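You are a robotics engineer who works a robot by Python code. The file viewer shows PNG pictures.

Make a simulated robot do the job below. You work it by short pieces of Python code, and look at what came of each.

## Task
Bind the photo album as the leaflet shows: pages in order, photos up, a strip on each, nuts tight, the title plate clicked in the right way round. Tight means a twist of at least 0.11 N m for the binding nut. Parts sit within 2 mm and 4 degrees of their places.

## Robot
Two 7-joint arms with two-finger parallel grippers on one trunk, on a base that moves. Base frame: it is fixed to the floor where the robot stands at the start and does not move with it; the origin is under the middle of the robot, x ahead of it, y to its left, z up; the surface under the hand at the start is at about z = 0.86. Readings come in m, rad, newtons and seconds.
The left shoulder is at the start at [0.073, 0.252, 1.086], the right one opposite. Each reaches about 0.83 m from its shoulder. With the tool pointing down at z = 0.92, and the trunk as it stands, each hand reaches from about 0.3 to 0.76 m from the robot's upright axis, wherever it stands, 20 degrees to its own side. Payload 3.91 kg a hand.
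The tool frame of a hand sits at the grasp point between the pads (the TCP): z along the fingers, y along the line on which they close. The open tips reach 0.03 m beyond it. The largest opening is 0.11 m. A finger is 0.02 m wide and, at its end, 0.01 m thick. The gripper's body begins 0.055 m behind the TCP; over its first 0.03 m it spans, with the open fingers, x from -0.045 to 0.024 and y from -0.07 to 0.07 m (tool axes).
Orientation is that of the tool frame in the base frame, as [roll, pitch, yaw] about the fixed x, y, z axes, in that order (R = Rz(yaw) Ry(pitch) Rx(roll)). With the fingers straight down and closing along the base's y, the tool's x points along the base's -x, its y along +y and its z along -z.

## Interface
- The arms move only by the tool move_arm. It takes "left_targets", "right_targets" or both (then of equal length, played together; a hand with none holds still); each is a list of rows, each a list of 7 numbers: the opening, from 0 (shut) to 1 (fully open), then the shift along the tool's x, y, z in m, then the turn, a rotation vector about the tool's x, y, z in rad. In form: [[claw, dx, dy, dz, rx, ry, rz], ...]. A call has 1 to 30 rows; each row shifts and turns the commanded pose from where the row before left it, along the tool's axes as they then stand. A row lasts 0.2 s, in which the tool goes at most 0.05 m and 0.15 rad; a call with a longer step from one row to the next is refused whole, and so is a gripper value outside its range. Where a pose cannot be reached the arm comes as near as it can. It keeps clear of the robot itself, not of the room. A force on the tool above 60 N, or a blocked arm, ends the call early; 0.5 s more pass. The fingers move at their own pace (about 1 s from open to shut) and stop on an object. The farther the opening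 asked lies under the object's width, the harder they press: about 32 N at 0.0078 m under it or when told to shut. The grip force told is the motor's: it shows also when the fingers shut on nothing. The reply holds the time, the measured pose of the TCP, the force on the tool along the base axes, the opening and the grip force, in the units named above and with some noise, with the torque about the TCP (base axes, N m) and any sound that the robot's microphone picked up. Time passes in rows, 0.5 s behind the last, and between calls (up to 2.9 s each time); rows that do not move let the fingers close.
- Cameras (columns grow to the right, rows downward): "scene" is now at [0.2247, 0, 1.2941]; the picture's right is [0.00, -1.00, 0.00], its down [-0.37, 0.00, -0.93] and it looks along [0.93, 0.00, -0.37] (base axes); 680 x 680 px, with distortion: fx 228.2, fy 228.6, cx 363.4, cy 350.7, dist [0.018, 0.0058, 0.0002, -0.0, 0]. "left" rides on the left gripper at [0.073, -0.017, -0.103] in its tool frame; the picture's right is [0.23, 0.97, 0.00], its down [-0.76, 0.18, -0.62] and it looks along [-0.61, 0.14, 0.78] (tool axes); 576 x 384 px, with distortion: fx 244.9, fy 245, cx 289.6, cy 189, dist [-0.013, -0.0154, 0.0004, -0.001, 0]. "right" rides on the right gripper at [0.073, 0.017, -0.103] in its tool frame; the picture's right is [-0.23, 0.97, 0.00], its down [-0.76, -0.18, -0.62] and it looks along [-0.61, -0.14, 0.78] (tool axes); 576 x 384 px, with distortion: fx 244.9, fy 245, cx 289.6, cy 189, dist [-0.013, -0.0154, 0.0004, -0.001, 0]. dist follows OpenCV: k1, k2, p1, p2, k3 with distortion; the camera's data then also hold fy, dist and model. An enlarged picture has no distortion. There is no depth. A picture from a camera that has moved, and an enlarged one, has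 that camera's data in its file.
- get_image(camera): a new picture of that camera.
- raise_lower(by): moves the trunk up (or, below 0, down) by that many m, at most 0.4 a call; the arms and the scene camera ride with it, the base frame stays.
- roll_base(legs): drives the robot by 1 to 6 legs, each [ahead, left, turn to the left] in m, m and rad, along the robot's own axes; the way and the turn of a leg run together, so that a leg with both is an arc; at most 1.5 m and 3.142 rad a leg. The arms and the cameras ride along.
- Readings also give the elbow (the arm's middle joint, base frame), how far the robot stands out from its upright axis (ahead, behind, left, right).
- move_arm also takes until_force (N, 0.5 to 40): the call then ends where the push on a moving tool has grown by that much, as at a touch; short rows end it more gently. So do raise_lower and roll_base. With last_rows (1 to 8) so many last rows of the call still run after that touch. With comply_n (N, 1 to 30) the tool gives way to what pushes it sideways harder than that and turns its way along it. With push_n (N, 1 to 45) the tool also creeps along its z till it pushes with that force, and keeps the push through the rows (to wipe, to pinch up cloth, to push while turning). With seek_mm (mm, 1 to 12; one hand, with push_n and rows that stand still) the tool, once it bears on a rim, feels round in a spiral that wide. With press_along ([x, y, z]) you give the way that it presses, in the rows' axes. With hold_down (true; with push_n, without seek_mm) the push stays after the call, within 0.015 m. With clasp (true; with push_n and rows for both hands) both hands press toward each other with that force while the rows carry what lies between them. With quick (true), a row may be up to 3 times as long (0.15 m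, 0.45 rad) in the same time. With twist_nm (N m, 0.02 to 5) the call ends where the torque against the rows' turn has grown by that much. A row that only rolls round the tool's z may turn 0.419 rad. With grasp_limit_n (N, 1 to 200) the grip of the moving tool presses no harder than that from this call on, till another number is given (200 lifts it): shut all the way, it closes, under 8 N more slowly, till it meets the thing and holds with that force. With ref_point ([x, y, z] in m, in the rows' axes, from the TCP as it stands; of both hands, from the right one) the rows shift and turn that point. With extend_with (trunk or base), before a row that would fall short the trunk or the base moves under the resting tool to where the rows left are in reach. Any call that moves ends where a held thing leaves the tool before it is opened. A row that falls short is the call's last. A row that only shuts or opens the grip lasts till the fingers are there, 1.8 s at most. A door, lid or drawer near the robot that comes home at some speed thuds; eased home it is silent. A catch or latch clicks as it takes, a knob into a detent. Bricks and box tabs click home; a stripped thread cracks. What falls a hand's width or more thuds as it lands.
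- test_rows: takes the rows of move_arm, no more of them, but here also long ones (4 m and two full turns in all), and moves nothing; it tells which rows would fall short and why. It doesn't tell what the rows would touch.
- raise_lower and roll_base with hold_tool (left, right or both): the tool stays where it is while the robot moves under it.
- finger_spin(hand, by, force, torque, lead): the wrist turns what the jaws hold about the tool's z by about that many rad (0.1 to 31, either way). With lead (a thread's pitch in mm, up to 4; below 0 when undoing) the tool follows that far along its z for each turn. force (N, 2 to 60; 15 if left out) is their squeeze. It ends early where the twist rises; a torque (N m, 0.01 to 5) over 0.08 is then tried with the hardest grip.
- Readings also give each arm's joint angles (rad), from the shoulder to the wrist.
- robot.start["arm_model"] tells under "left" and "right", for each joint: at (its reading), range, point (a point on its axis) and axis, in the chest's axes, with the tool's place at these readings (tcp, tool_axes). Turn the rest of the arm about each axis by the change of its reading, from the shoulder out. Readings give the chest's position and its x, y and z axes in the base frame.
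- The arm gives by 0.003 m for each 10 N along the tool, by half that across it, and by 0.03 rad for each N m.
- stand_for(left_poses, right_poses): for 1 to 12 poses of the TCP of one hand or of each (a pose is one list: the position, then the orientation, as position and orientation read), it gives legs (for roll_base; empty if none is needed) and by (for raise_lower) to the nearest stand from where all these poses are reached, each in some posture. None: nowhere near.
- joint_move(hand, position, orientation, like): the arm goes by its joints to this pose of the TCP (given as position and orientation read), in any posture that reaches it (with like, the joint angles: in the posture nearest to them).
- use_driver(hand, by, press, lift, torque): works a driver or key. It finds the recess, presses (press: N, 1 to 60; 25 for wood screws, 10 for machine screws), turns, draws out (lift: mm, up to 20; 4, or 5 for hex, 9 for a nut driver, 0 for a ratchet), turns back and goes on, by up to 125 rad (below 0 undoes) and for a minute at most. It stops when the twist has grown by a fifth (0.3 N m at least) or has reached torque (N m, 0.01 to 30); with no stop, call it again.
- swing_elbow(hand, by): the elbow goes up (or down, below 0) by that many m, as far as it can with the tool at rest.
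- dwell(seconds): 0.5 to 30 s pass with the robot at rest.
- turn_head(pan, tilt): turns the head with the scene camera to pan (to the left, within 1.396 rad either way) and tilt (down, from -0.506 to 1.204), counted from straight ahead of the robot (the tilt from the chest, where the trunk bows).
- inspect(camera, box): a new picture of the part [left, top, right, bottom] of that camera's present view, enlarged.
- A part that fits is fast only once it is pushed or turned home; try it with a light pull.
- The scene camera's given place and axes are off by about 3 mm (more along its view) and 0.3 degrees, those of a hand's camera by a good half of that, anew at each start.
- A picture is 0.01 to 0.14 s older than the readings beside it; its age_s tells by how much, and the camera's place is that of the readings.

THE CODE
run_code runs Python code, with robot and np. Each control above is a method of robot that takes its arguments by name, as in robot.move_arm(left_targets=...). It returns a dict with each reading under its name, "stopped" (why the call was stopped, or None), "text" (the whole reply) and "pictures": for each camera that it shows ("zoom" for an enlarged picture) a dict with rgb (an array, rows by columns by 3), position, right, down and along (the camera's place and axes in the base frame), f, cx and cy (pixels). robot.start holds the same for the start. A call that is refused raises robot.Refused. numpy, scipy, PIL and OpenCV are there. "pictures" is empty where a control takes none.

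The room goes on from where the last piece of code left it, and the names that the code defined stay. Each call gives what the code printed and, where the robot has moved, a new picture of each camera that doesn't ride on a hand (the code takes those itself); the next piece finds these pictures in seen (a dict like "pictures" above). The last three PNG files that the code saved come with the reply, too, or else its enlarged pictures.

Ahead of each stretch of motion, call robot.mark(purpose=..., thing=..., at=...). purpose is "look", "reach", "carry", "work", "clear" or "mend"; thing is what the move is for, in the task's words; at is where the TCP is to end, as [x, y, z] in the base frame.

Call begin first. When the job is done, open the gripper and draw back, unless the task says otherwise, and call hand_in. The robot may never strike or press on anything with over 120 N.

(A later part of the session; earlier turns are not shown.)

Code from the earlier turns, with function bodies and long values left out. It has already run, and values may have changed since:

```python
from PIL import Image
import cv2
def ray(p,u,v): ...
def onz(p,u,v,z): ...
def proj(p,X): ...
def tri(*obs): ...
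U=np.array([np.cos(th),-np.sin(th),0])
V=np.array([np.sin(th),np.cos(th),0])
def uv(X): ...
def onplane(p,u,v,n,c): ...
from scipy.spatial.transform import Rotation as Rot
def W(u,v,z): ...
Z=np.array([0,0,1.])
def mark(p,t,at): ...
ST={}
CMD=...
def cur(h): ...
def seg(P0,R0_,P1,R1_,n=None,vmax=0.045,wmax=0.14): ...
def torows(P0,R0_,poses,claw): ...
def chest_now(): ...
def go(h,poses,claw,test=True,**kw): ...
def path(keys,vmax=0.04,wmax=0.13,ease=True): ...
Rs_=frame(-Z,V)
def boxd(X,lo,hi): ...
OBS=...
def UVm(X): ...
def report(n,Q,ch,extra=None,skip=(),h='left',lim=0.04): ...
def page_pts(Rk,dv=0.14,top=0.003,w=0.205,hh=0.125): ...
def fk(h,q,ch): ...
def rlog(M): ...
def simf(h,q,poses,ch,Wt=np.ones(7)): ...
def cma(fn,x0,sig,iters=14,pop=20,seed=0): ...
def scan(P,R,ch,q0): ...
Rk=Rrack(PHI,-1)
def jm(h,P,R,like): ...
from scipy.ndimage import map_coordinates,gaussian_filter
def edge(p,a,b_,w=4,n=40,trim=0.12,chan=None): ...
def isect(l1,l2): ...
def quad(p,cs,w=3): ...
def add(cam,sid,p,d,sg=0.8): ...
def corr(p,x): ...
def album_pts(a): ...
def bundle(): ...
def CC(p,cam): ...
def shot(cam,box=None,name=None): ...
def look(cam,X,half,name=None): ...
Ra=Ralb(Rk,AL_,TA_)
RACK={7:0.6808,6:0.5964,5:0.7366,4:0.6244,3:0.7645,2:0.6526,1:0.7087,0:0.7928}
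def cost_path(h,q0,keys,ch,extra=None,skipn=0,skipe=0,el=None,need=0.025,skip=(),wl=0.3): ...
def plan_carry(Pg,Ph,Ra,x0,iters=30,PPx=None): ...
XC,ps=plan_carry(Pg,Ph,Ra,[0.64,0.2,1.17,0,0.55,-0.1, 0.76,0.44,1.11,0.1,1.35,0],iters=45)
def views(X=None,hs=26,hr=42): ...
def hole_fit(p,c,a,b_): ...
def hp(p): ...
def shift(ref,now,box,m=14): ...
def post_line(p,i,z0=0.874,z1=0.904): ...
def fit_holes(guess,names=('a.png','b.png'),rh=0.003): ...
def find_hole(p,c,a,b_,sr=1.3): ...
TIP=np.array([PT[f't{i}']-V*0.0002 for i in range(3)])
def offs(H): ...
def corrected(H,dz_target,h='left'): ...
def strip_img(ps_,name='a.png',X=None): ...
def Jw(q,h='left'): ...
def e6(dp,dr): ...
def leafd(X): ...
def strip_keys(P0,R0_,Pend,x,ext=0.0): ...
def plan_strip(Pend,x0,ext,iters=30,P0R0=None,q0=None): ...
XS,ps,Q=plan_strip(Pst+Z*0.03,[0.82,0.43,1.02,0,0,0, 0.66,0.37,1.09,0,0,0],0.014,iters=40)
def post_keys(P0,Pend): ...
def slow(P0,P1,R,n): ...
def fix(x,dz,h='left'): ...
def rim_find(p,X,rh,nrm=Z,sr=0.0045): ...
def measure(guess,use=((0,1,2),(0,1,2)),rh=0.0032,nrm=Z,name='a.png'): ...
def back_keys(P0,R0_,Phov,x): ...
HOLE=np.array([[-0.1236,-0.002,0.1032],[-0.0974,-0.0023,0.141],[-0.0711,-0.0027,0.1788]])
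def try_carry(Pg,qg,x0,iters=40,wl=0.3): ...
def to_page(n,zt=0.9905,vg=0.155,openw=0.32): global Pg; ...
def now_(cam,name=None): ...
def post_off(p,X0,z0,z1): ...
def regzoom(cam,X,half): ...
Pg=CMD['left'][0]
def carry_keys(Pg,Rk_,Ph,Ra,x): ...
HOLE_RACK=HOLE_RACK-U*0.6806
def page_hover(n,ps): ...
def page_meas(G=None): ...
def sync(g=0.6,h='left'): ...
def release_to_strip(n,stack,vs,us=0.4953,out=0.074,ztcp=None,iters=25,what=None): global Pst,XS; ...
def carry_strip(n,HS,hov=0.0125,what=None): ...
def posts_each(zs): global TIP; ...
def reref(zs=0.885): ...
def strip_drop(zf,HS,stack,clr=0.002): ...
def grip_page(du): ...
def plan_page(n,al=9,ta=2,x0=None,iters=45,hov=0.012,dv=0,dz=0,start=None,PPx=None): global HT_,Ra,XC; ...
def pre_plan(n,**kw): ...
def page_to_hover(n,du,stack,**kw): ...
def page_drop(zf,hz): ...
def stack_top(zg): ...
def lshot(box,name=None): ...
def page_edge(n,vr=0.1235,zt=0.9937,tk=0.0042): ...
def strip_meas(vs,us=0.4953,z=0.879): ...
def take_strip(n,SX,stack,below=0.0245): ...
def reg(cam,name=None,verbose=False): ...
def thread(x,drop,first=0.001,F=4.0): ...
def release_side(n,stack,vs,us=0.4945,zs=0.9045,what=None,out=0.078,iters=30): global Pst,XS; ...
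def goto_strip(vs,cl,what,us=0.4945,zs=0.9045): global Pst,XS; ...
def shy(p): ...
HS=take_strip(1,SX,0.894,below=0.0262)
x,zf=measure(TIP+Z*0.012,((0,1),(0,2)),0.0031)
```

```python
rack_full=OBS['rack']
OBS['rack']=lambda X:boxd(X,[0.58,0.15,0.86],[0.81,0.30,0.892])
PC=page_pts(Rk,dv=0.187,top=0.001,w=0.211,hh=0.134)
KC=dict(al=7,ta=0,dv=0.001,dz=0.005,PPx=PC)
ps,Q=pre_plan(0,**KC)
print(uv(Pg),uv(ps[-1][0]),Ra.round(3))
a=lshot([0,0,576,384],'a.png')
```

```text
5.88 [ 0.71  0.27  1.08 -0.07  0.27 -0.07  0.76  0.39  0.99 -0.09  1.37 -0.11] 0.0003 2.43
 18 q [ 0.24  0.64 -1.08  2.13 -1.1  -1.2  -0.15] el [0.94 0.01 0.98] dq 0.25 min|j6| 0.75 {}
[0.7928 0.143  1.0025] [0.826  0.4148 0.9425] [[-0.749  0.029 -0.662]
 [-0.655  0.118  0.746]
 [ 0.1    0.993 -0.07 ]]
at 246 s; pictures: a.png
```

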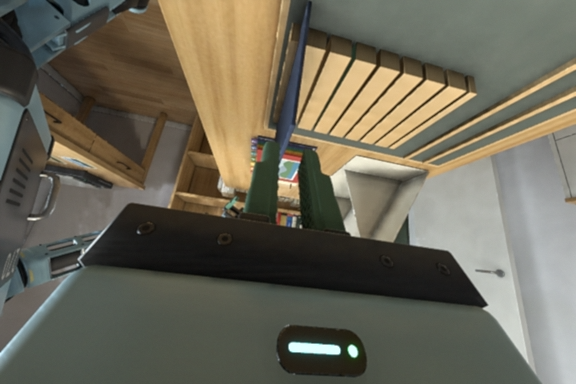

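```python
a=lshot([230,0,360,200]);v_=np.ascontiguousarray(np.asarray(a['rgb']).astype(np.uint8)).copy()
P,R=CMD['left']
for s_ in(-1,1):
    for z_ in(0.93,0.96,0.98,1.0035): cv2.circle(v_,tuple(int(round(t_*16)) for t_ in proj(a,W(uv(P)[0]+0.0005+s_*0.002,0.1186,z_))),20,(255,255,255),-1,cv2.LINE_AA,4)
Image.fromarray(v_).save('a.png');print(uv(P),uv(cur('left')[0]))
b=look('right',W(0.79,0.22,0.95),50,'b.png')
```

```text
[0.7928 0.1074 1.0533] [0.7926 0.1088 1.0509]
Traceback (most recent call last):
  File "code128", line 6, in <module>
    b=look('right',W(0.79,0.22,0.95),50,'b.png')
  File "code44", line 9, in look
    return shot(cam,[q[0]-hw,q[1]-half,q[0]+hw,q[1]+half],name)
  File "code44", line 4, in shot
    p=robot.get_image(camera=cam)['pictures'][cam] if box is None else robot.inspect(camera=cam,box=[int(round(b_)) for b_ in box])['pictures']['zoom']
                                                                       ~~~~~~~~~~~~~^^^^^^^^^^^^^^^^^^^^^^^^^^^^^^^^^^^^^^^^^^^^^^^
Refused: -92 is not a number from 0 to 384
at 246 s; pictures: a.png
```

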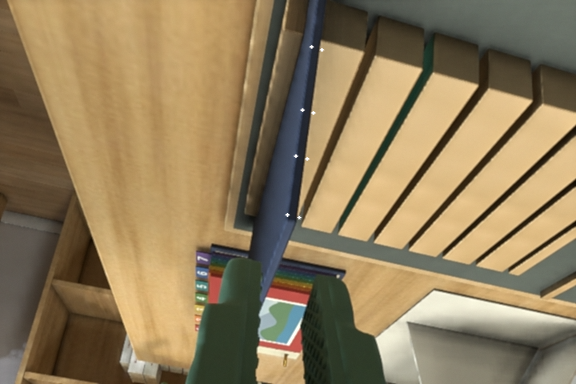

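```python
mark('reach','the front cover',Pg)
reref(0.8975);grip_page(0.0007);sync(0.5)
ps,Q=plan_page(0,iters=25,**KC)
a=lshot([230,0,360,200],'a.png')
```

```text
posts moved mm [[-0.11, 0.01], [-0.15, 0.05], [-0.3, 0.07]] now [0.7545 0.584  0.9072] yaw 0.029 span 0.0923
left at [0.7931 0.1409 1.0059] err mm [-0.4 -0.8  1. ] rot [-0.0059 -0.0021  0.0038] gap 0.0036 grip 31.6 F [ 0.6 -0.  -0.4] q [ 0.86  1.98 -1.32  2.32  2.04 -0.51 -1.  ] el [ 0.94 -0.17  1.34]
5.9 [ 0.72  0.28  1.08 -0.05  0.26 -0.06  0.77  0.39  0.99 -0.03  1.37 -0.12] 0.0003 2.43
 18 q [ 0.2   0.62 -1.04  2.13 -1.12 -1.17 -0.17] el [0.95 0.01 0.97] dq 0.24 min|j6| 0.74 {}
at 247 s; pictures: scene, a.png
```

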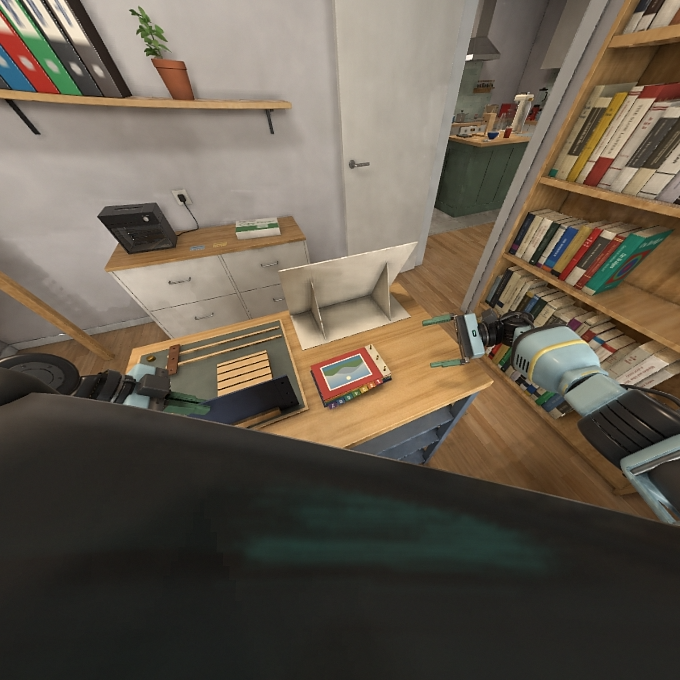

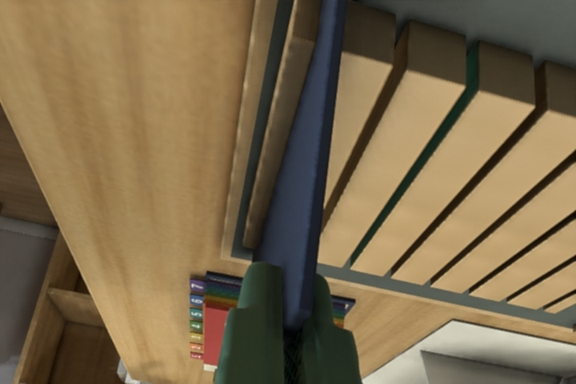

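```python
ps_old=ps;XC_old=XC.copy();Ra_old=Ra.copy()
LIFT=0.06
def carry_keys(Pg,Rk_,Ph,Ra,x):
    return [(Pg,Rk_),(Pg+Z*LIFT,Rk_),(W(*x[0:3]),Rot.from_rotvec(W(*x[3:6])).as_matrix()@Rk),(W(*x[6:9]),Rot.from_rotvec(W(*x[9:12])).as_matrix()@Rk),(Ph,Ra)]
ps,Q=plan_page(0,iters=40,**KC)
for p_,R_ in ps: 
    X=UVm(p_+PC@R_.T);print(uv(p_).round(3),'cover z min',X[:,2].min().round(3),'v max',X[:,1].max().round(3),'u',X[:,0].min().round(3),X[:,0].max().round(3))
```

```text
5.1 [ 0.73  0.27  1.06 -0.1   0.34 -0.07  0.76  0.37  0.98  0.01  1.15 -0.18] 0.0004 2.43
 15 q [ 0.25  0.65 -1.1   2.13 -1.1  -1.22 -0.14] el [0.93 0.01 0.98] dq 0.24 min|j6| 0.71 {}
[0.793 0.141 1.028] cover z min 0.894 v max 0.328 u 0.793 0.793
[0.793 0.141 1.065] cover z min 0.932 v max 0.328 u 0.793 0.793
[0.778 0.165 1.064] cover z min 0.926 v max 0.352 u 0.764 0.782
[0.759 0.197 1.062] cover z min 0.921 v max 0.384 u 0.735 0.765
[0.742 0.231 1.059] cover z min 0.917 v max 0.417 u 0.709 0.75
[0.73  0.265 1.055] cover z min 0.911 v max 0.451 u 0.685 0.74
[0.731 0.286 1.049] cover z min 0.912 v max 0.472 u 0.671 0.743
[0.734 0.305 1.04 ] cover z min 0.911 v max 0.491 u 0.659 0.748
[0.738 0.321 1.028] cover z min 0.909 v max 0.507 u 0.65 0.755
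[0.743 0.336 1.015] cover z min 0.908 v max 0.524 u 0.643 0.763
[0.749 0.35  1.002] cover z min 0.907 v max 0.541 u 0.639 0.772
[0.756 0.363 0.99 ] cover z min 0.909 v max 0.558 u 0.638 0.782
[0.765 0.376 0.981] cover z min 0.913 v max 0.572 u 0.639 0.791
[0.778 0.388 0.973] cover z min 0.916 v max 0.58 u 0.649 0.795
[0.797 0.399 0.966] cover z min 0.922 v max 0.587 u 0.665 0.805
[0.82  0.409 0.959] cover z min 0.93 v max 0.595 u 0.684 0.821
[0.829 0.413 0.957] cover z min 0.934 v max 0.599 u 0.689 0.831
[0.829 0.413 0.95 ] cover z min 0.927 v max 0.599 u 0.689 0.831
[0.829 0.413 0.943] cover z min 0.92 v max 0.599 u 0.689 0.831
at 247 s; pictures: none, as the robot has not moved
```

```python
PCd=np.array([V*a_+Z*b_ for a_ in np.linspace(0.187-0.211-0.0,0.189,22) for b_ in np.linspace(-0.137,0.0,15)])@Rk
def alb_d(Xu):
    d1=boxd(Xu,[0.68,0.385,0.86],[0.825,0.605,0.896])
    d2=np.min([boxd(Xu,uv(t_)-[0.003,0.003,0.03],uv(t_)+[0.003,0.003,0.003]) for t_ in TIP],axis=0)
    return d1.min(),d2.min()
for nm,pp in(('old',ps_old),('new',ps)):
    print(nm,[tuple((np.array(alb_d(UVm(p_+PCd@R_.T)))*1000).round().astype(int).tolist()) for p_,R_ in pp])
```

```text
old [(55, 252), (64, 253), (90, 259), (120, 269), (98, 237), (81, 205), (68, 171), (53, 137), (41, 112), (37, 99), (39, 90), (45, 83), (50, 77), (53, 69), (54, 61), (54, 53), (52, 45), (46, 35), (39, 27), (38, 25), (31, 18), (24, 11)]
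new [(55, 252), (64, 253), (44, 232), (22, 202), (16, 169), (11, 137), (12, 115), (14, 95), (17, 77), (19, 60), (18, 44), (18, 29), (20, 19), (23, 16), (27, 18), (34, 22), (38, 25), (31, 18), (24, 11)]
at 247 s; pictures: none, as the robot has not moved
```

```python
XC[2]+=0.022;XC[8]+=0.016
Pend=ps[-1][0];Ph=Pend+Z*0.014;LIFT=0.07
ps=path(carry_keys(*CMD['left'],Ph,Ra,XC))+seg(Ph,Ra,Pend,Ra,n=2)
Q,E=simf('left',np.array(ST['left_joint angles']),ps,chest_now());report('',Q[2:],chest_now(),PC,lim=0.03,skip=[('held','posts')]);print(E)
cl_=np.array([alb_d(UVm(p_+PCd@R_.T)) for p_,R_ in ps]);print((cl_*1000).round().T)
if cl_[:-2].min()>0.02 and E<0.002:
    x,zf=page_hover(0,ps)
```

```text
17 q [ 0.23  0.64 -1.08  2.13 -1.11 -1.2  -0.15] el [0.94 0.01 0.98] dq 0.25 min|j6| 0.62 {}
0.00024857797840014995
[[ 55.  64.  57.  38.  35.  33.  37.  38.  38.  37.  36.  34.  34.  34.  34.  36.  38.  31.  24.]
 [252. 253. 240. 209. 177. 144. 121. 103.  86.  71.  55.  41.  32.  28.  25.  24.  25.  18.  11.]]
left at [0.8291 0.4113 0.9423] err mm [ 0.4 -1.9 -0.4] rot [-0.0007 -0.003  -0.0038] gap 0.0036 grip 32.4 F [ 0.5  0.1 -1.5] q [ 0.28  0.66 -1.13  2.14 -1.1  -1.24 -0.13] el [0.92 0.01 0.98]
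du,dv mm [ 0.27 -0.6 ] yaw -0.0011 z over tips [14.5  0.3] [14.8 14.5 14.  14.8 14.6 14.4] res [ 0.02 -0.03  0.01 -0.03  0.02  0.  ]
at 251 s; pictures: scene, a.png
```

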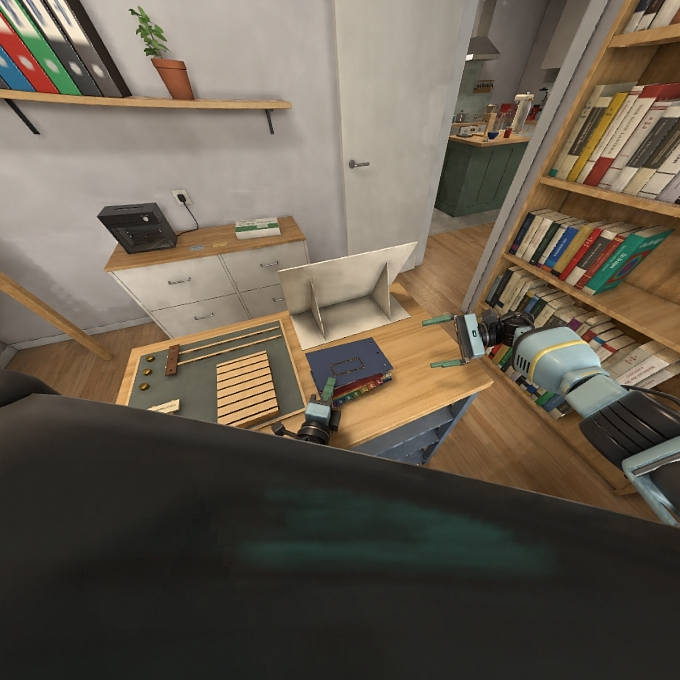

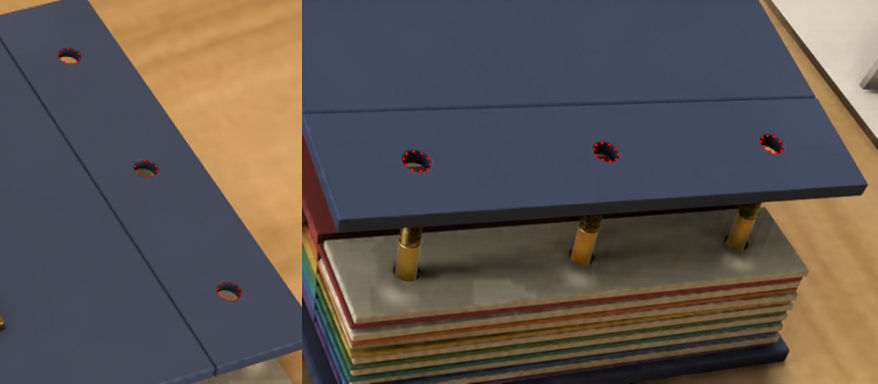

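```python
x,zf=page_meas();x[1]-=0.0002
mark('carry','the front cover',CMD['left'][0]-Z*page_drop(zf,0.8988))
r=thread(x,page_drop(zf,0.8988),first=0.003)
```

```text
du,dv mm [ 0.28 -0.61] yaw -0.0014 z over tips [14.5  0.3] [14.8 14.5 14.1 14.8 14.6 14.4] res [ 0.   -0.01  0.01 -0.    0.01 -0.01]
left at [0.8292 0.4148 0.9194] err mm [ 0.5  0.6 -0.5] rot [ 0.0017 -0.001  -0.0024] gap 0.0036 grip 32.4 F [ 0.7  1.  -0.9] q [ 0.28  0.64 -1.16  2.05 -1.14 -1.23 -0.06] el [0.93 0.01 0.98]
at 253 s; pictures: scene, a.png
```

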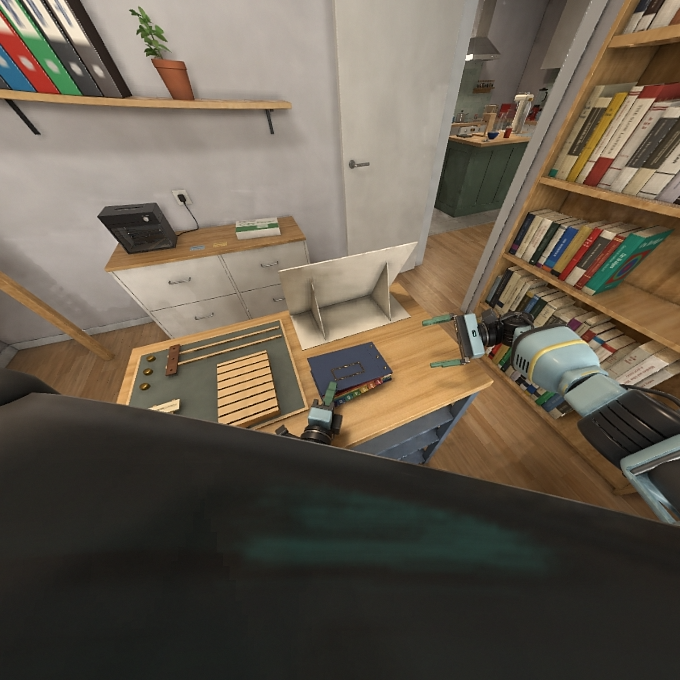

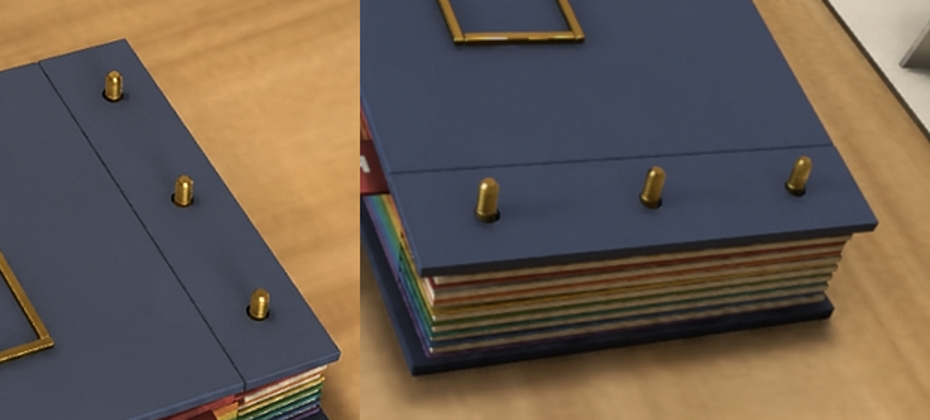

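```python
cl=release_side(0,0.8935,0.0125)
```

```text
gap 0.0156
out 7 q [ 0.14  0.83 -1.18  2.18 -1.26 -1.28  0.05] el [ 0.93 -0.05  1.01] dq 0.04 min|j6| 1.23 {'hand-table': 0.008}
left at [0.8499 0.3402 0.9203] err mm [-0.9  0.6  0.7] rot [ 0.0001 -0.0012 -0.0049] gap 0.0162 grip 0.0 F [ 0.5 -0.5 -0.3] q [ 0.13  0.83 -1.17  2.18 -1.25 -1.27  0.05] el [ 0.93 -0.05  1.01]
at 255 s; pictures: scene, a.png, b.png
```

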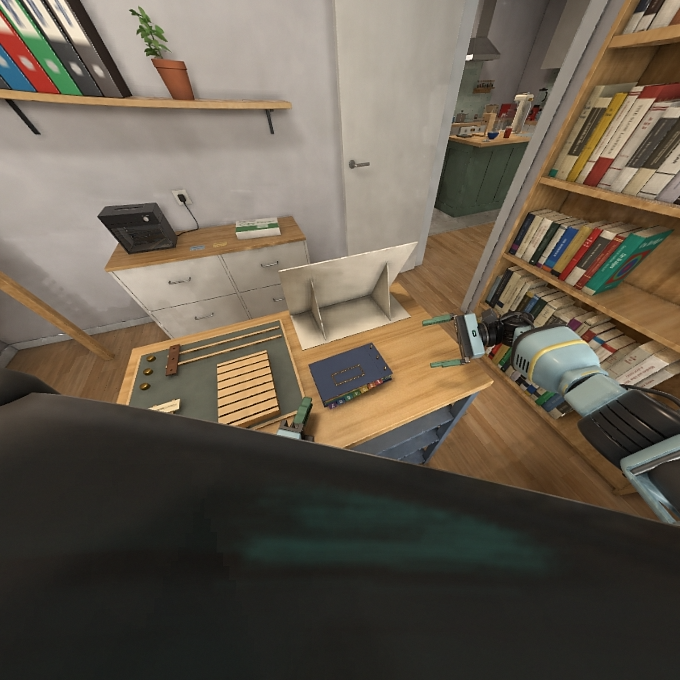

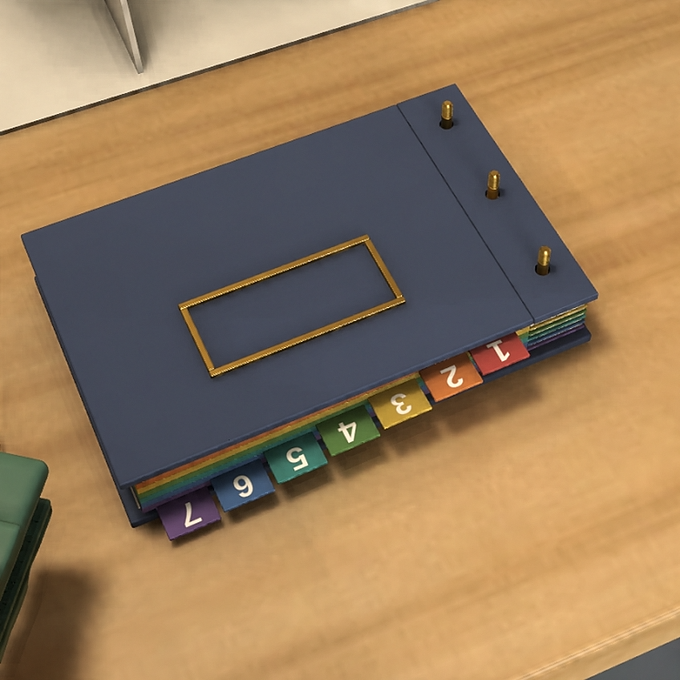

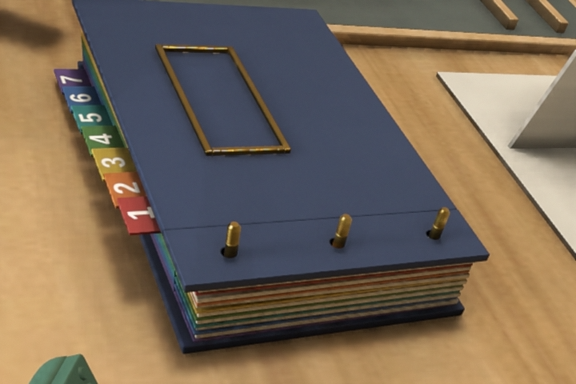

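```python
reref(0.899)
a=shot('scene',[125,330,215,420],'a.png')
b=regzoom('right',TIP[1]-Z*0.015,55);Image.fromarray(np.asarray(b['rgb']).astype(np.uint8)).save('b.png')
```

```text
posts moved mm [[-0.21, -0.89], [-0.28, -0.78], [-0.23, -0.41]] now [0.7542 0.5833 0.9072] yaw 0.0238 span 0.0923
at 255 s; pictures: a.png, b.png
```

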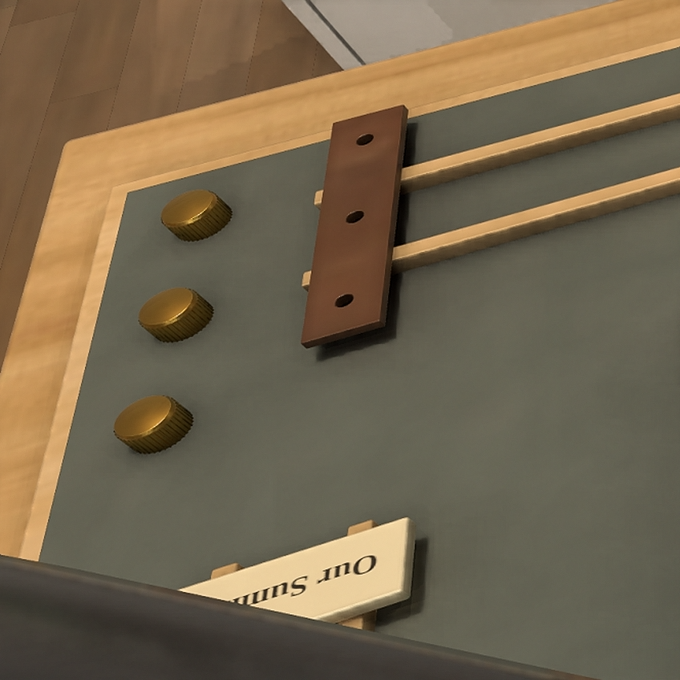

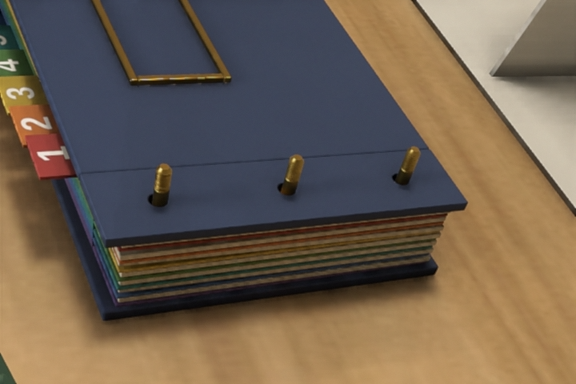

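```python
def pix_tri(ps_,A,B,w=3):
    cs=[quad(p,[np.array(c,float) for c in C],w=w) for p,C in zip(ps_,(A,B))]
    return np.array([tri((ps_[0],*cs[0][i]),(ps_[1],*cs[1][i]))[0] for i in range(4)]),cs
ps_=[reg('scene'),reg('right')]
try:
    X,cs=pix_tri(ps_,[(456,84),(598,295),(119,483),(22,236)],[(489,256),(184,287),(68,-6),(317,11)])
    print('cover',[uv(x_).round(4).tolist() for x_ in X],cs)
except Exception as e: print(e)
for A,B in (((456,84),(489,256)),((598,295),(184,287)),((22,236),(317,11)),((369,236),(290,148)),((405,298),(205,151)),((212,374),(156,44)),((179,305),(232,47))):
    X_,e_=tri((ps_[0],*A),(ps_[1],*B))[:2];print(uv(X_).round(4),np.round(e_,4))
for c in((365,139),(355,217),(344,300)): print('strip',uv(onz(a,*c,0.880)).round(4))
for c in((188,207),(167,307),(145,415)): print('nut',uv(onz(a,*c,0.877)).round(4))
for c in((408,517),(404,592)): print('plate',uv(onz(a,*c,0.880)).round(4))
```

```text
cover [[0.6874, 0.597, 0.8953], [0.8235, 0.6011, 0.8955], [0.8287, 0.3898, 0.8964], [0.6938, 0.3855, 0.8958]] [[array([454.8695,  83.1231]), array([600.4248, 296.6611]), array([119.5883, 484.4753]), array([ 20.1349, 234.1586])], [array([489.0283, 253.9949]), array([181.6056, 285.4466]), array([68.7943, -3.8991]), array([315.3489,   9.1148])]]
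[0.6875 0.5976 0.8946] [0.0001 0.0001]
[0.8222 0.6009 0.8947] [0.0003 0.0003]
[0.6934 0.3861 0.8947] [0.0004 0.0004]
[0.7565 0.5235 0.8985] [0.0004 0.0004]
[0.7943 0.5243 0.8988] [0.0008 0.0008]
[0.7965 0.4382 0.8987] [0.0002 0.0002]
[0.7583 0.4367 0.8981] [0. 0.]
strip [0.4473 0.0138 0.88  ]
strip [0.4936 0.0139 0.88  ]
strip [0.5392 0.0138 0.88  ]
nut [ 0.4567 -0.0513  0.877 ]
nut [ 0.5121 -0.0513  0.877 ]
nut [ 0.5665 -0.051   0.877 ]
plate [0.6564 0.0438 0.88  ]
plate [0.6885 0.0447 0.88  ]
at 255 s; pictures: 638_zoom.png, 639_zoom.png
```

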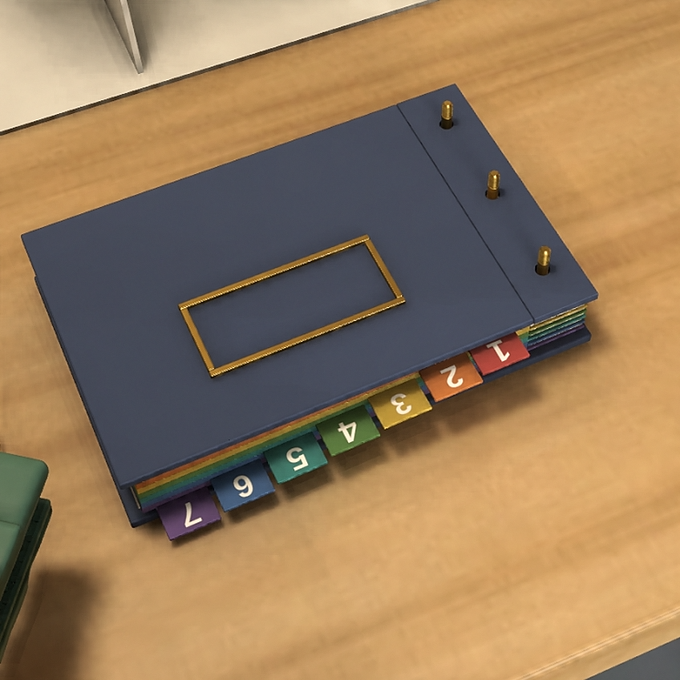

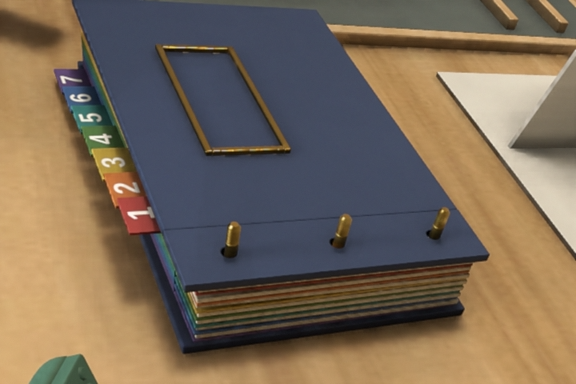

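```python
ps=goto_strip(0.0128,cl,'the brown strip',zs=0.9065)
print([uv(p_).round(3).tolist() for p_,_ in ps])
print(robot.test_rows(left_targets=torows(*CMD['left'],ps+seg(ps[-1][0],Rs_,ps[-1][0]-Z*0.028,Rs_,n=1),0.29))['text'])
```

```text
6.94 [ 0.757  0.326  0.992 -0.03   0.041  0.066  0.654  0.266  1.031  0.077  0.223  0.241]
0.0004 2.42 22 q [ 0.98  1.11 -0.89  0.82  1.34 -1.37 -2.91] el [ 0.79 -0.03  1.16] dq 0.25 min|j6| 1.0 {'held-table': 0.013, 'held-posts': 0.025}
[[0.851, 0.345, 0.95], [0.83, 0.342, 0.959], [0.795, 0.335, 0.975], [0.761, 0.327, 0.99], [0.737, 0.319, 1.0], [0.717, 0.31, 1.008], [0.7, 0.301, 1.016], [0.684, 0.29, 1.022], [0.668, 0.277, 1.027], [0.648, 0.261, 1.032], [0.625, 0.231, 1.037], [0.604, 0.199, 1.041], [0.584, 0.166, 1.045], [0.565, 0.132, 1.048], [0.547, 0.099, 1.051], [0.529, 0.065, 1.054], [0.511, 0.031, 1.056], [0.5, 0.013, 1.057], [0.496, 0.013, 1.025], [0.495, 0.013, 0.986], [0.495, 0.013, 0.948], [0.494, 0.013, 0.932]]
every row is in reach
at 255 s; pictures: scene
```

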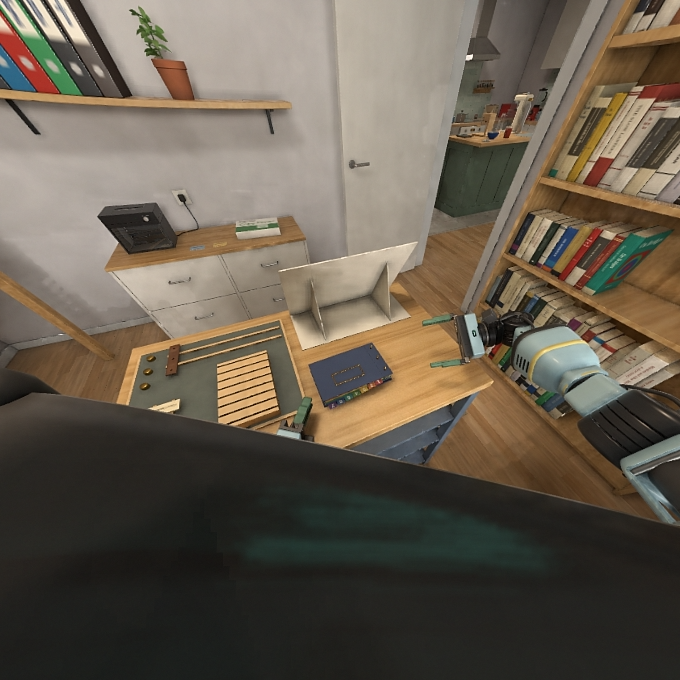

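```python
print([uv(onz(a,*c,0.880)).round(4).tolist() for c in((333,123),(404,105),(382,321),(302,343))])
strip_keys_old=strip_keys
print(XS)
```

```text
[[0.4315, 0.0005, 0.88], [0.4319, 0.0274, 0.88], [0.5565, 0.0282, 0.88], [0.5559, 0.001, 0.88]]
[ 0.7568  0.3259  0.9916 -0.0299  0.0413  0.0664  0.654   0.2657  1.031   0.0766  0.2232  0.2406]
at 255 s; pictures: none, as the robot has not moved
```

```python
def strip_keys(P0,R0_,Pend,x,ext=0.0):
    rv=rlog(Rs_@R0_.T)
    return [(P0,R0_),(W(*x[0:3]),Rot.from_rotvec(0.15*rv+W(*x[3:6])).as_matrix()@R0_),(W(*x[6:9]),Rot.from_rotvec(0.7*rv+W(*x[9:12])).as_matrix()@R0_),(Pend+Z*0.035+U*0.01+V*0.015,Rs_),(Pend,Rs_)]
ps=goto_strip(0.0135,cl,'the brown strip',zs=0.9065)
print([uv(p_).round(3).tolist() for p_,_ in ps])
print(robot.test_rows(left_targets=torows(*CMD['left'],ps+seg(ps[-1][0],Rs_,ps[-1][0]-Z*0.028,Rs_,n=1),0.34))['text'])
```

```text
6.01 [ 0.767  0.31   0.971 -0.183 -0.049 -0.043  0.684  0.254  0.975  0.016  0.135  0.144]
0.0001 2.43 19 q [ 1.02  1.12 -0.98  0.82  1.4  -1.35 -2.9 ] el [ 0.79 -0.03  1.17] dq 0.25 min|j6| 0.93 {'held-table': 0.013, 'held-posts': 0.025}
[[0.851, 0.345, 0.95], [0.835, 0.339, 0.954], [0.81, 0.329, 0.962], [0.786, 0.319, 0.968], [0.765, 0.309, 0.971], [0.747, 0.299, 0.973], [0.731, 0.289, 0.974], [0.716, 0.279, 0.975], [0.7, 0.267, 0.975], [0.68, 0.251, 0.975], [0.653, 0.223, 0.975], [0.628, 0.194, 0.975], [0.603, 0.164, 0.974], [0.58, 0.133, 0.974], [0.557, 0.102, 0.973], [0.534, 0.071, 0.971], [0.512, 0.039, 0.969], [0.497, 0.018, 0.947], [0.494, 0.013, 0.932]]
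every row is in reach
at 255 s; pictures: scene
```

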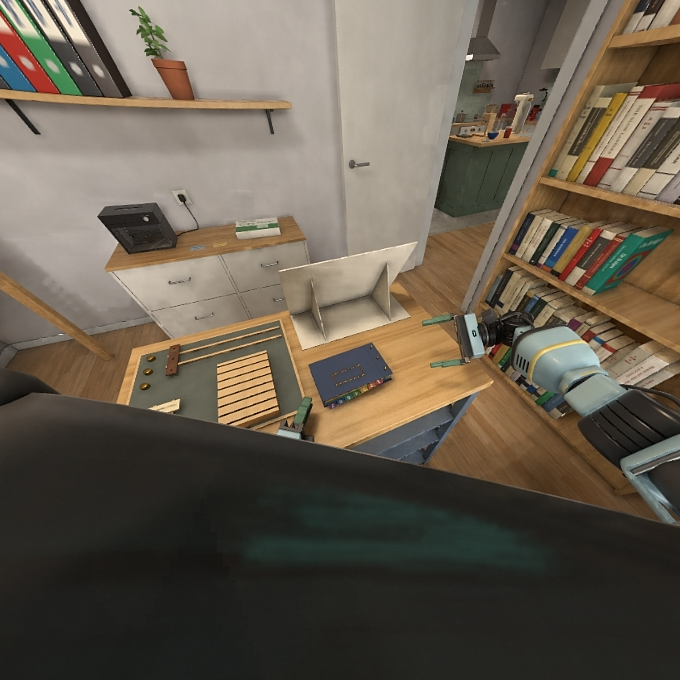

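```python
mark('reach','the brown strip',W(0.4945,0.0135,0.9065))
r=go('left',ps,[0.2,0.27]+[0.34]*(len(ps)-2))
SX=strip_meas(0.0135,0.4945,z=0.880)
nut_view=lshot([0,0,576,384],'b.png')
```

```text
left at [0.4962 0.0142 0.9341] err mm [1.7 0.7 1.6] rot [0.0016 0.002  0.0009] gap 0.0372 grip 0.0 F [-0.4 -0.3  0. ] q [ 1.05  1.18 -0.98  0.91  1.4  -1.4  -2.86] el [ 0.8  -0.04  1.18]
strip holes [[0.5384, 0.0145, 0.8796], [0.4924, 0.0144, 0.8796], [0.4463, 0.0145, 0.8796]] tool [0.4945 0.0135 0.9325]
at 259 s; pictures: scene, a.png, b.png
```

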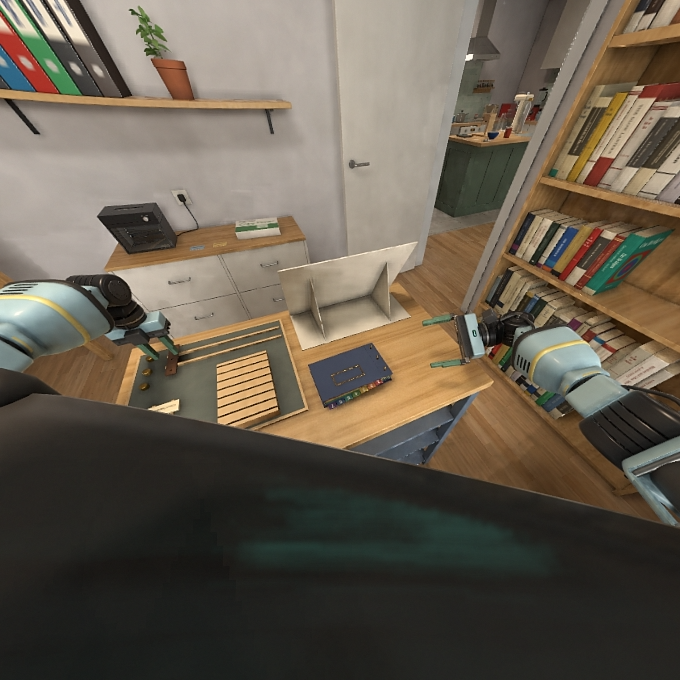

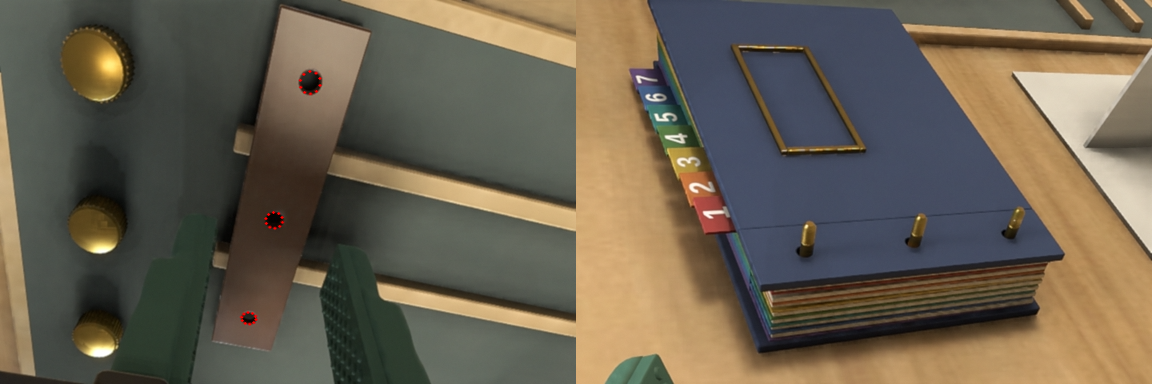

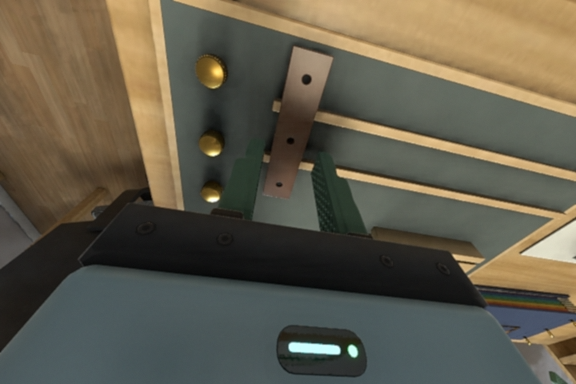

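```python
NV=[lshot(b_) for b_ in ([165,40,261,104],[165,112,261,176],[165,160,261,224])]
Image.fromarray(np.hstack([np.asarray(p_['rgb'])[:,100:476] for p_ in NV]).astype(np.uint8)).save('b.png')
def take_strip2(SX,below,cl):
    P,R=CMD['left'];d=W(SX[1][0],SX[1][1],SX[1][2]+below)-P
    ps=seg(P,R,P+d-Z*d[2]*0.5,R,n=1)+seg(P+d-Z*d[2]*0.5,R,P+d,R,n=2)
    r=go('left',ps+[ps[-1]],[cl]*3+[0.0])
    a=lshot([150,20,450,220],'a.png');Pm,Rm=CMD['left'];cs=[rim_find(a,Pm+U*0.046*(1-i)-Z*below,0.0031,sr=0.006)[0] for i in range(3)]
    ds=np.arange(0.018,0.034,0.0001);L_=[np.linalg.norm(onplane(a,*cs[0],Rm[:,2],Rm[:,2]@Pm+dd)-onplane(a,*cs[2],Rm[:,2],Rm[:,2]@Pm+dd)) for dd in ds];dd=ds[np.argmin(np.abs(np.array(L_)-0.092))]
    HS=np.array([Rm.T@(onplane(a,*c,Rm[:,2],Rm[:,2]@Pm+dd)-Pm) for c in cs]);print('in hand mm',(HS*1000).round(1).tolist());return HS
reref(0.899)
HS=take_strip2(SX,0.0262,0.34)
```

```text
posts moved mm [[0.16, 0.37], [0.63, 0.78], [0.36, 0.17]] now [0.7549 0.5841 0.9072] yaw 0.0259 span 0.0921
left at [0.4941 0.0127 0.9067] err mm [ 1.7 -1.7  0.9] rot [-0.0046  0.001   0.0009] gap 0.0259 grip 32.2 F [-0.4 -0.6  0.9] q [ 1.03  1.13 -0.98  0.82  1.39 -1.36 -2.9 ] el [ 0.79 -0.03  1.17]
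in hand mm [[-47.1, 0.3, 26.2], [-1.2, 0.2, 26.2], [44.9, 0.0, 26.2]]
at 261 s; pictures: scene, b.png, a.png
```

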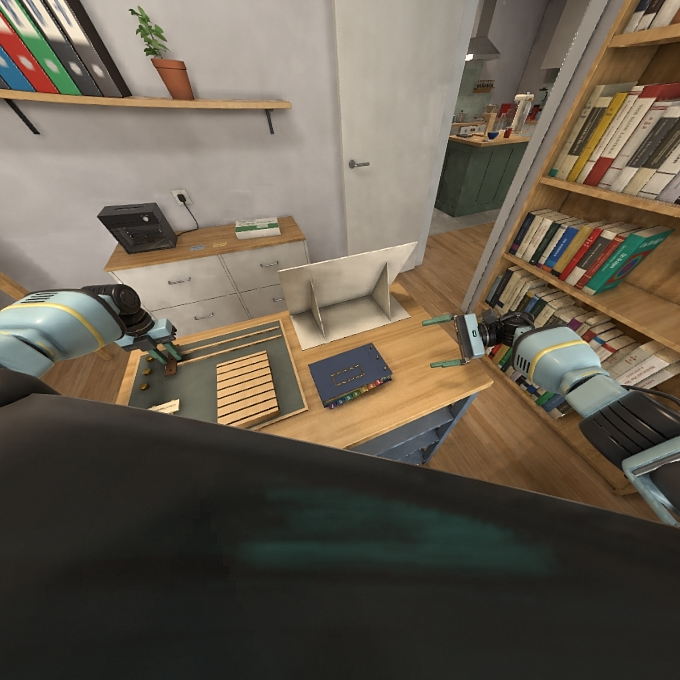

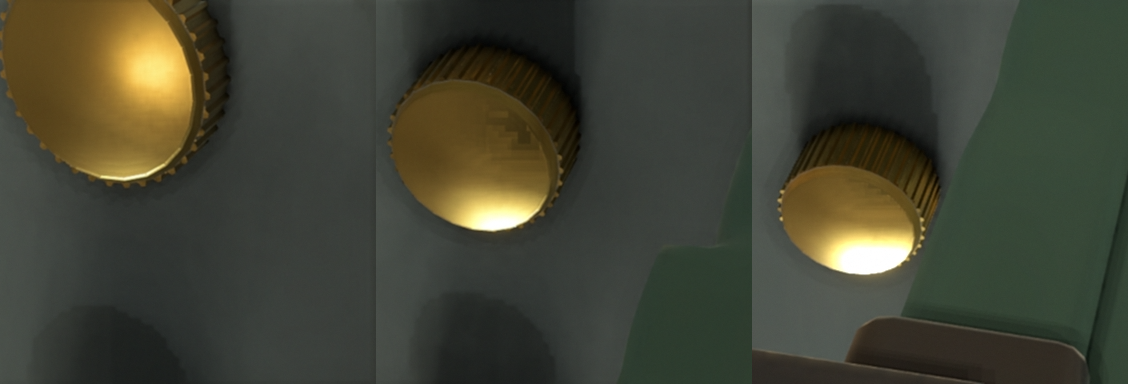

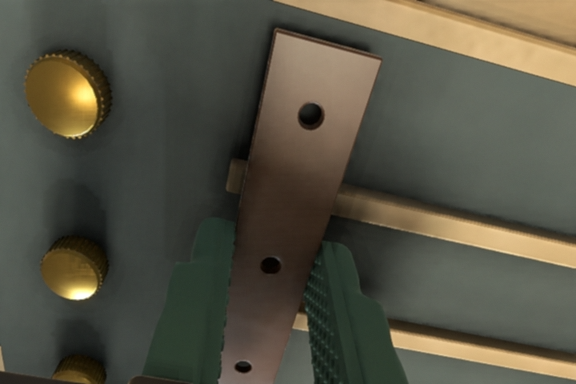

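```python
NV2=lshot([140,30,290,230])
ps_=[regzoom('scene',TIP[1]-Z*0.004,18),regzoom('right',TIP[1]-Z*0.006,32)]
vis=[]
for p in ps_:
    im=np.ascontiguousarray(np.asarray(p['rgb']).astype(np.uint8)).copy();im=cv2.resize(im,None,fx=2,fy=2,interpolation=cv2.INTER_CUBIC)
    for t_ in TIP:
        for dz in(0,-0.003,-0.006):
            cv2.circle(im,tuple(int(round((2*c_+0.5)*16)) for c_ in proj(p,t_+Z*dz)),24,(255,0,255),-1,cv2.LINE_AA,4)
    vis.append(im)
Image.fromarray(vis[0][150:1200,350:1050]).save('a.png');Image.fromarray(vis[1]).save('b.png')
```

```text
at 261 s; pictures: a.png, b.png
```

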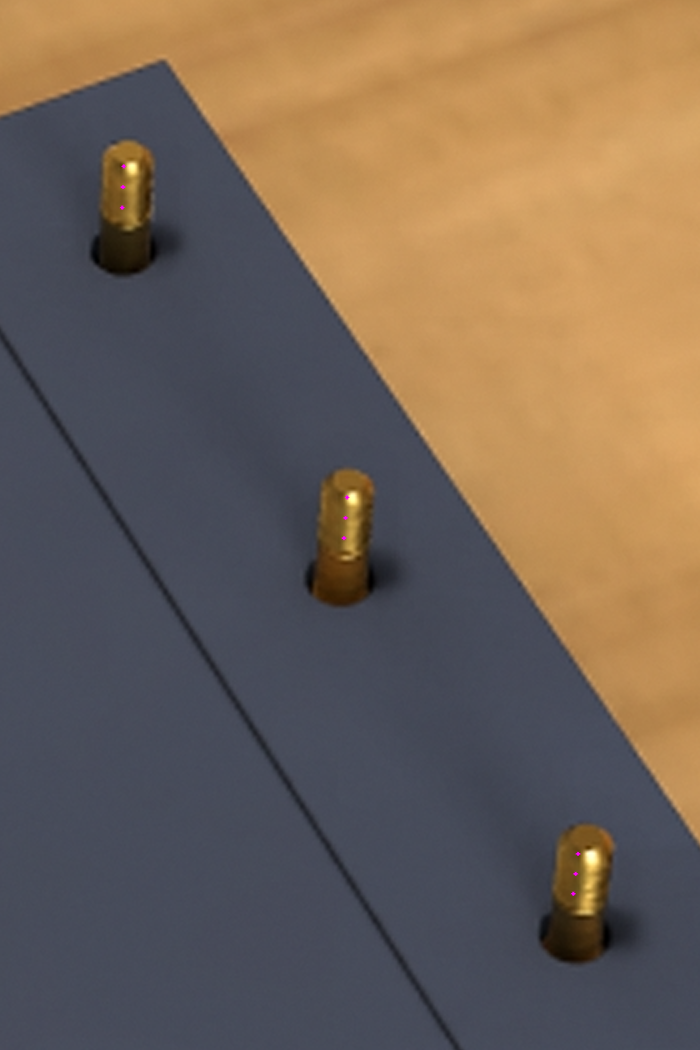

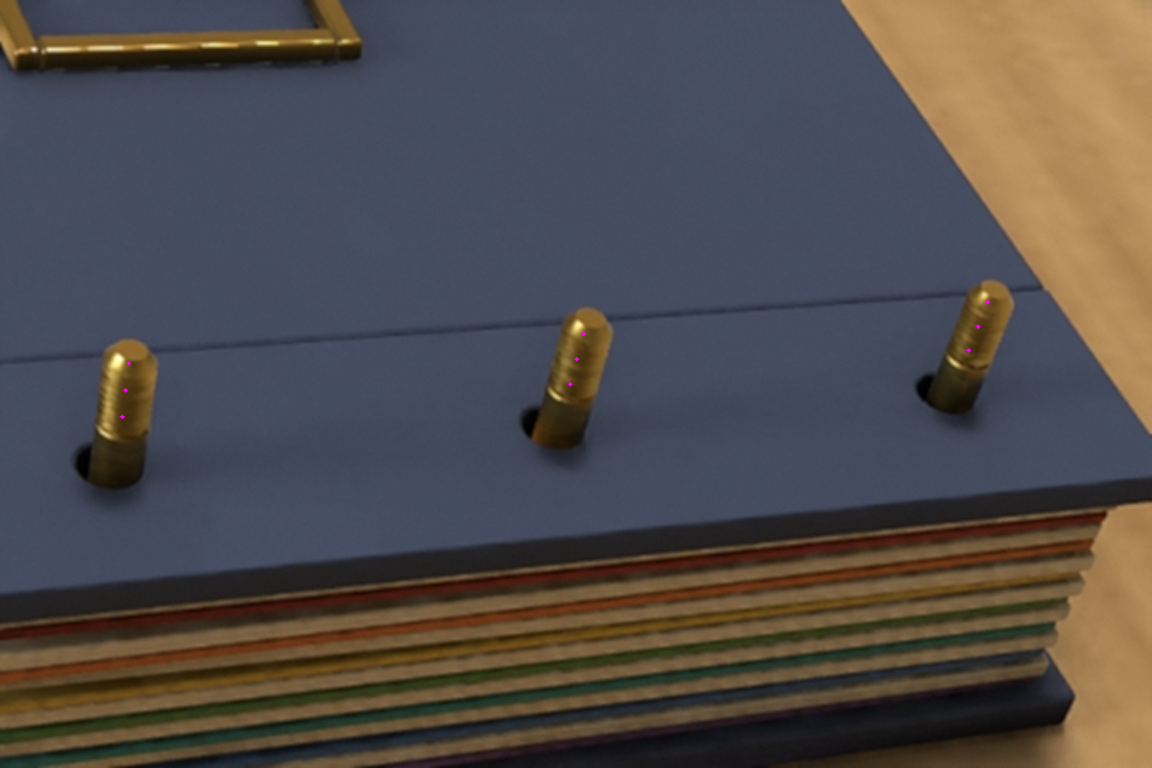

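```python
def post_off2(p,X0,z0=0.9035,z1=0.907):
    im=np.asarray(p['rgb']).astype(float);ch_=im[...,0]-0.5*im[...,2];sg=np.linspace(-2.2,2.2,177);pr=[]
    for z in np.linspace(z0,z1,14):
        X=np.array([X0[0],X0[1],z]);c=proj(p,X);d=proj(p,X+Z*0.002)-c;d/=np.linalg.norm(d);nn=np.array([-d[1],d[0]])
        rp=0.0025*p['f']/((X-p['position'])@p['along']);Xs=c+sg[:,None]*rp*nn;pr.append(map_coordinates(ch_,[Xs[:,1],Xs[:,0]],order=1))
    pr=np.mean(pr,0);e=[]
    for arr,ss in((pr,sg),(pr[::-1],sg[::-1])):
        bg=np.median(arr[:20]);i0=np.argmax(arr>bg+14);lv=arr[min(i0+9,len(arr)-1)];th_=bg+0.5*(lv-bg);i=np.argmax(arr>th_);e.append(np.interp(th_,arr[i-1:i+1],ss[i-1:i+1]))
    X=np.array([X0[0],X0[1],(z0+z1)/2]);c=proj(p,X);d=proj(p,X+Z*0.002)-c;d/=np.linalg.norm(d)
    return c+np.array([-d[1],d[0]])*np.mean(e)*0.0025*p['f']/((X-p['position'])@p['along']),abs(e[1]-e[0])*2.5
def posts2(set_=True):
    global TIP
    ps_=[regzoom('scene',TIP[1]-Z*0.004,18),regzoom('right',TIP[1]-Z*0.006,32)];new=[];ws=[]
    for i in range(3):
        A=[];b_=[]
        for q in ps_:
            c,w_=post_off2(q,TIP[i]);ws.append(round(w_,1));o,d=ray(q,*c);n=np.cross(d,Z);n/=np.linalg.norm(n);A.append(uv(n)[:2]);b_.append(n@(o-TIP[i]))
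        x_=np.linalg.solve(np.array(A),b_);new.append(TIP[i]+W(x_[0],x_[1],0))
    new=np.array(new);print([uv(t_)[:2].round(4).tolist() for t_ in new],'yaw',round(uv(new[0]-new[2])[1]/0.092,4),'span',round(np.linalg.norm(new[0]-new[2]),4),ws)
    if set_: TIP=new
    return new
N_=[posts2(False) for _ in range(3)];print([uv(t_)[:2].round(4).tolist() for t_ in TIP]);TIP=np.mean(N_,0)
robot.get_image(camera='scene');Image.fromarray(np.asarray(NV2['rgb']).astype(np.uint8)).save('a.png')
```

```text
[[0.8007, 0.5854], [0.7546, 0.5842], [0.7086, 0.583]] yaw 0.027 span 0.0921 [np.float64(4.8), np.float64(5.0), np.float64(4.9), np.float64(4.9), np.float64(5.1), np.float64(4.9)]
[[0.8007, 0.5855], [0.7546, 0.5842], [0.7086, 0.583]] yaw 0.0269 span 0.0921 [np.float64(4.8), np.float64(5.0), np.float64(4.9), np.float64(4.9), np.float64(5.1), np.float64(4.9)]
[[0.8006, 0.5855], [0.7546, 0.5842], [0.7086, 0.583]] yaw 0.027 span 0.0921 [np.float64(4.8), np.float64(4.9), np.float64(4.9), np.float64(4.9), np.float64(5.0), np.float64(4.9)]
[[0.8006, 0.5849], [0.7549, 0.5841], [0.7085, 0.5825]]
at 261 s; pictures: a.png
```

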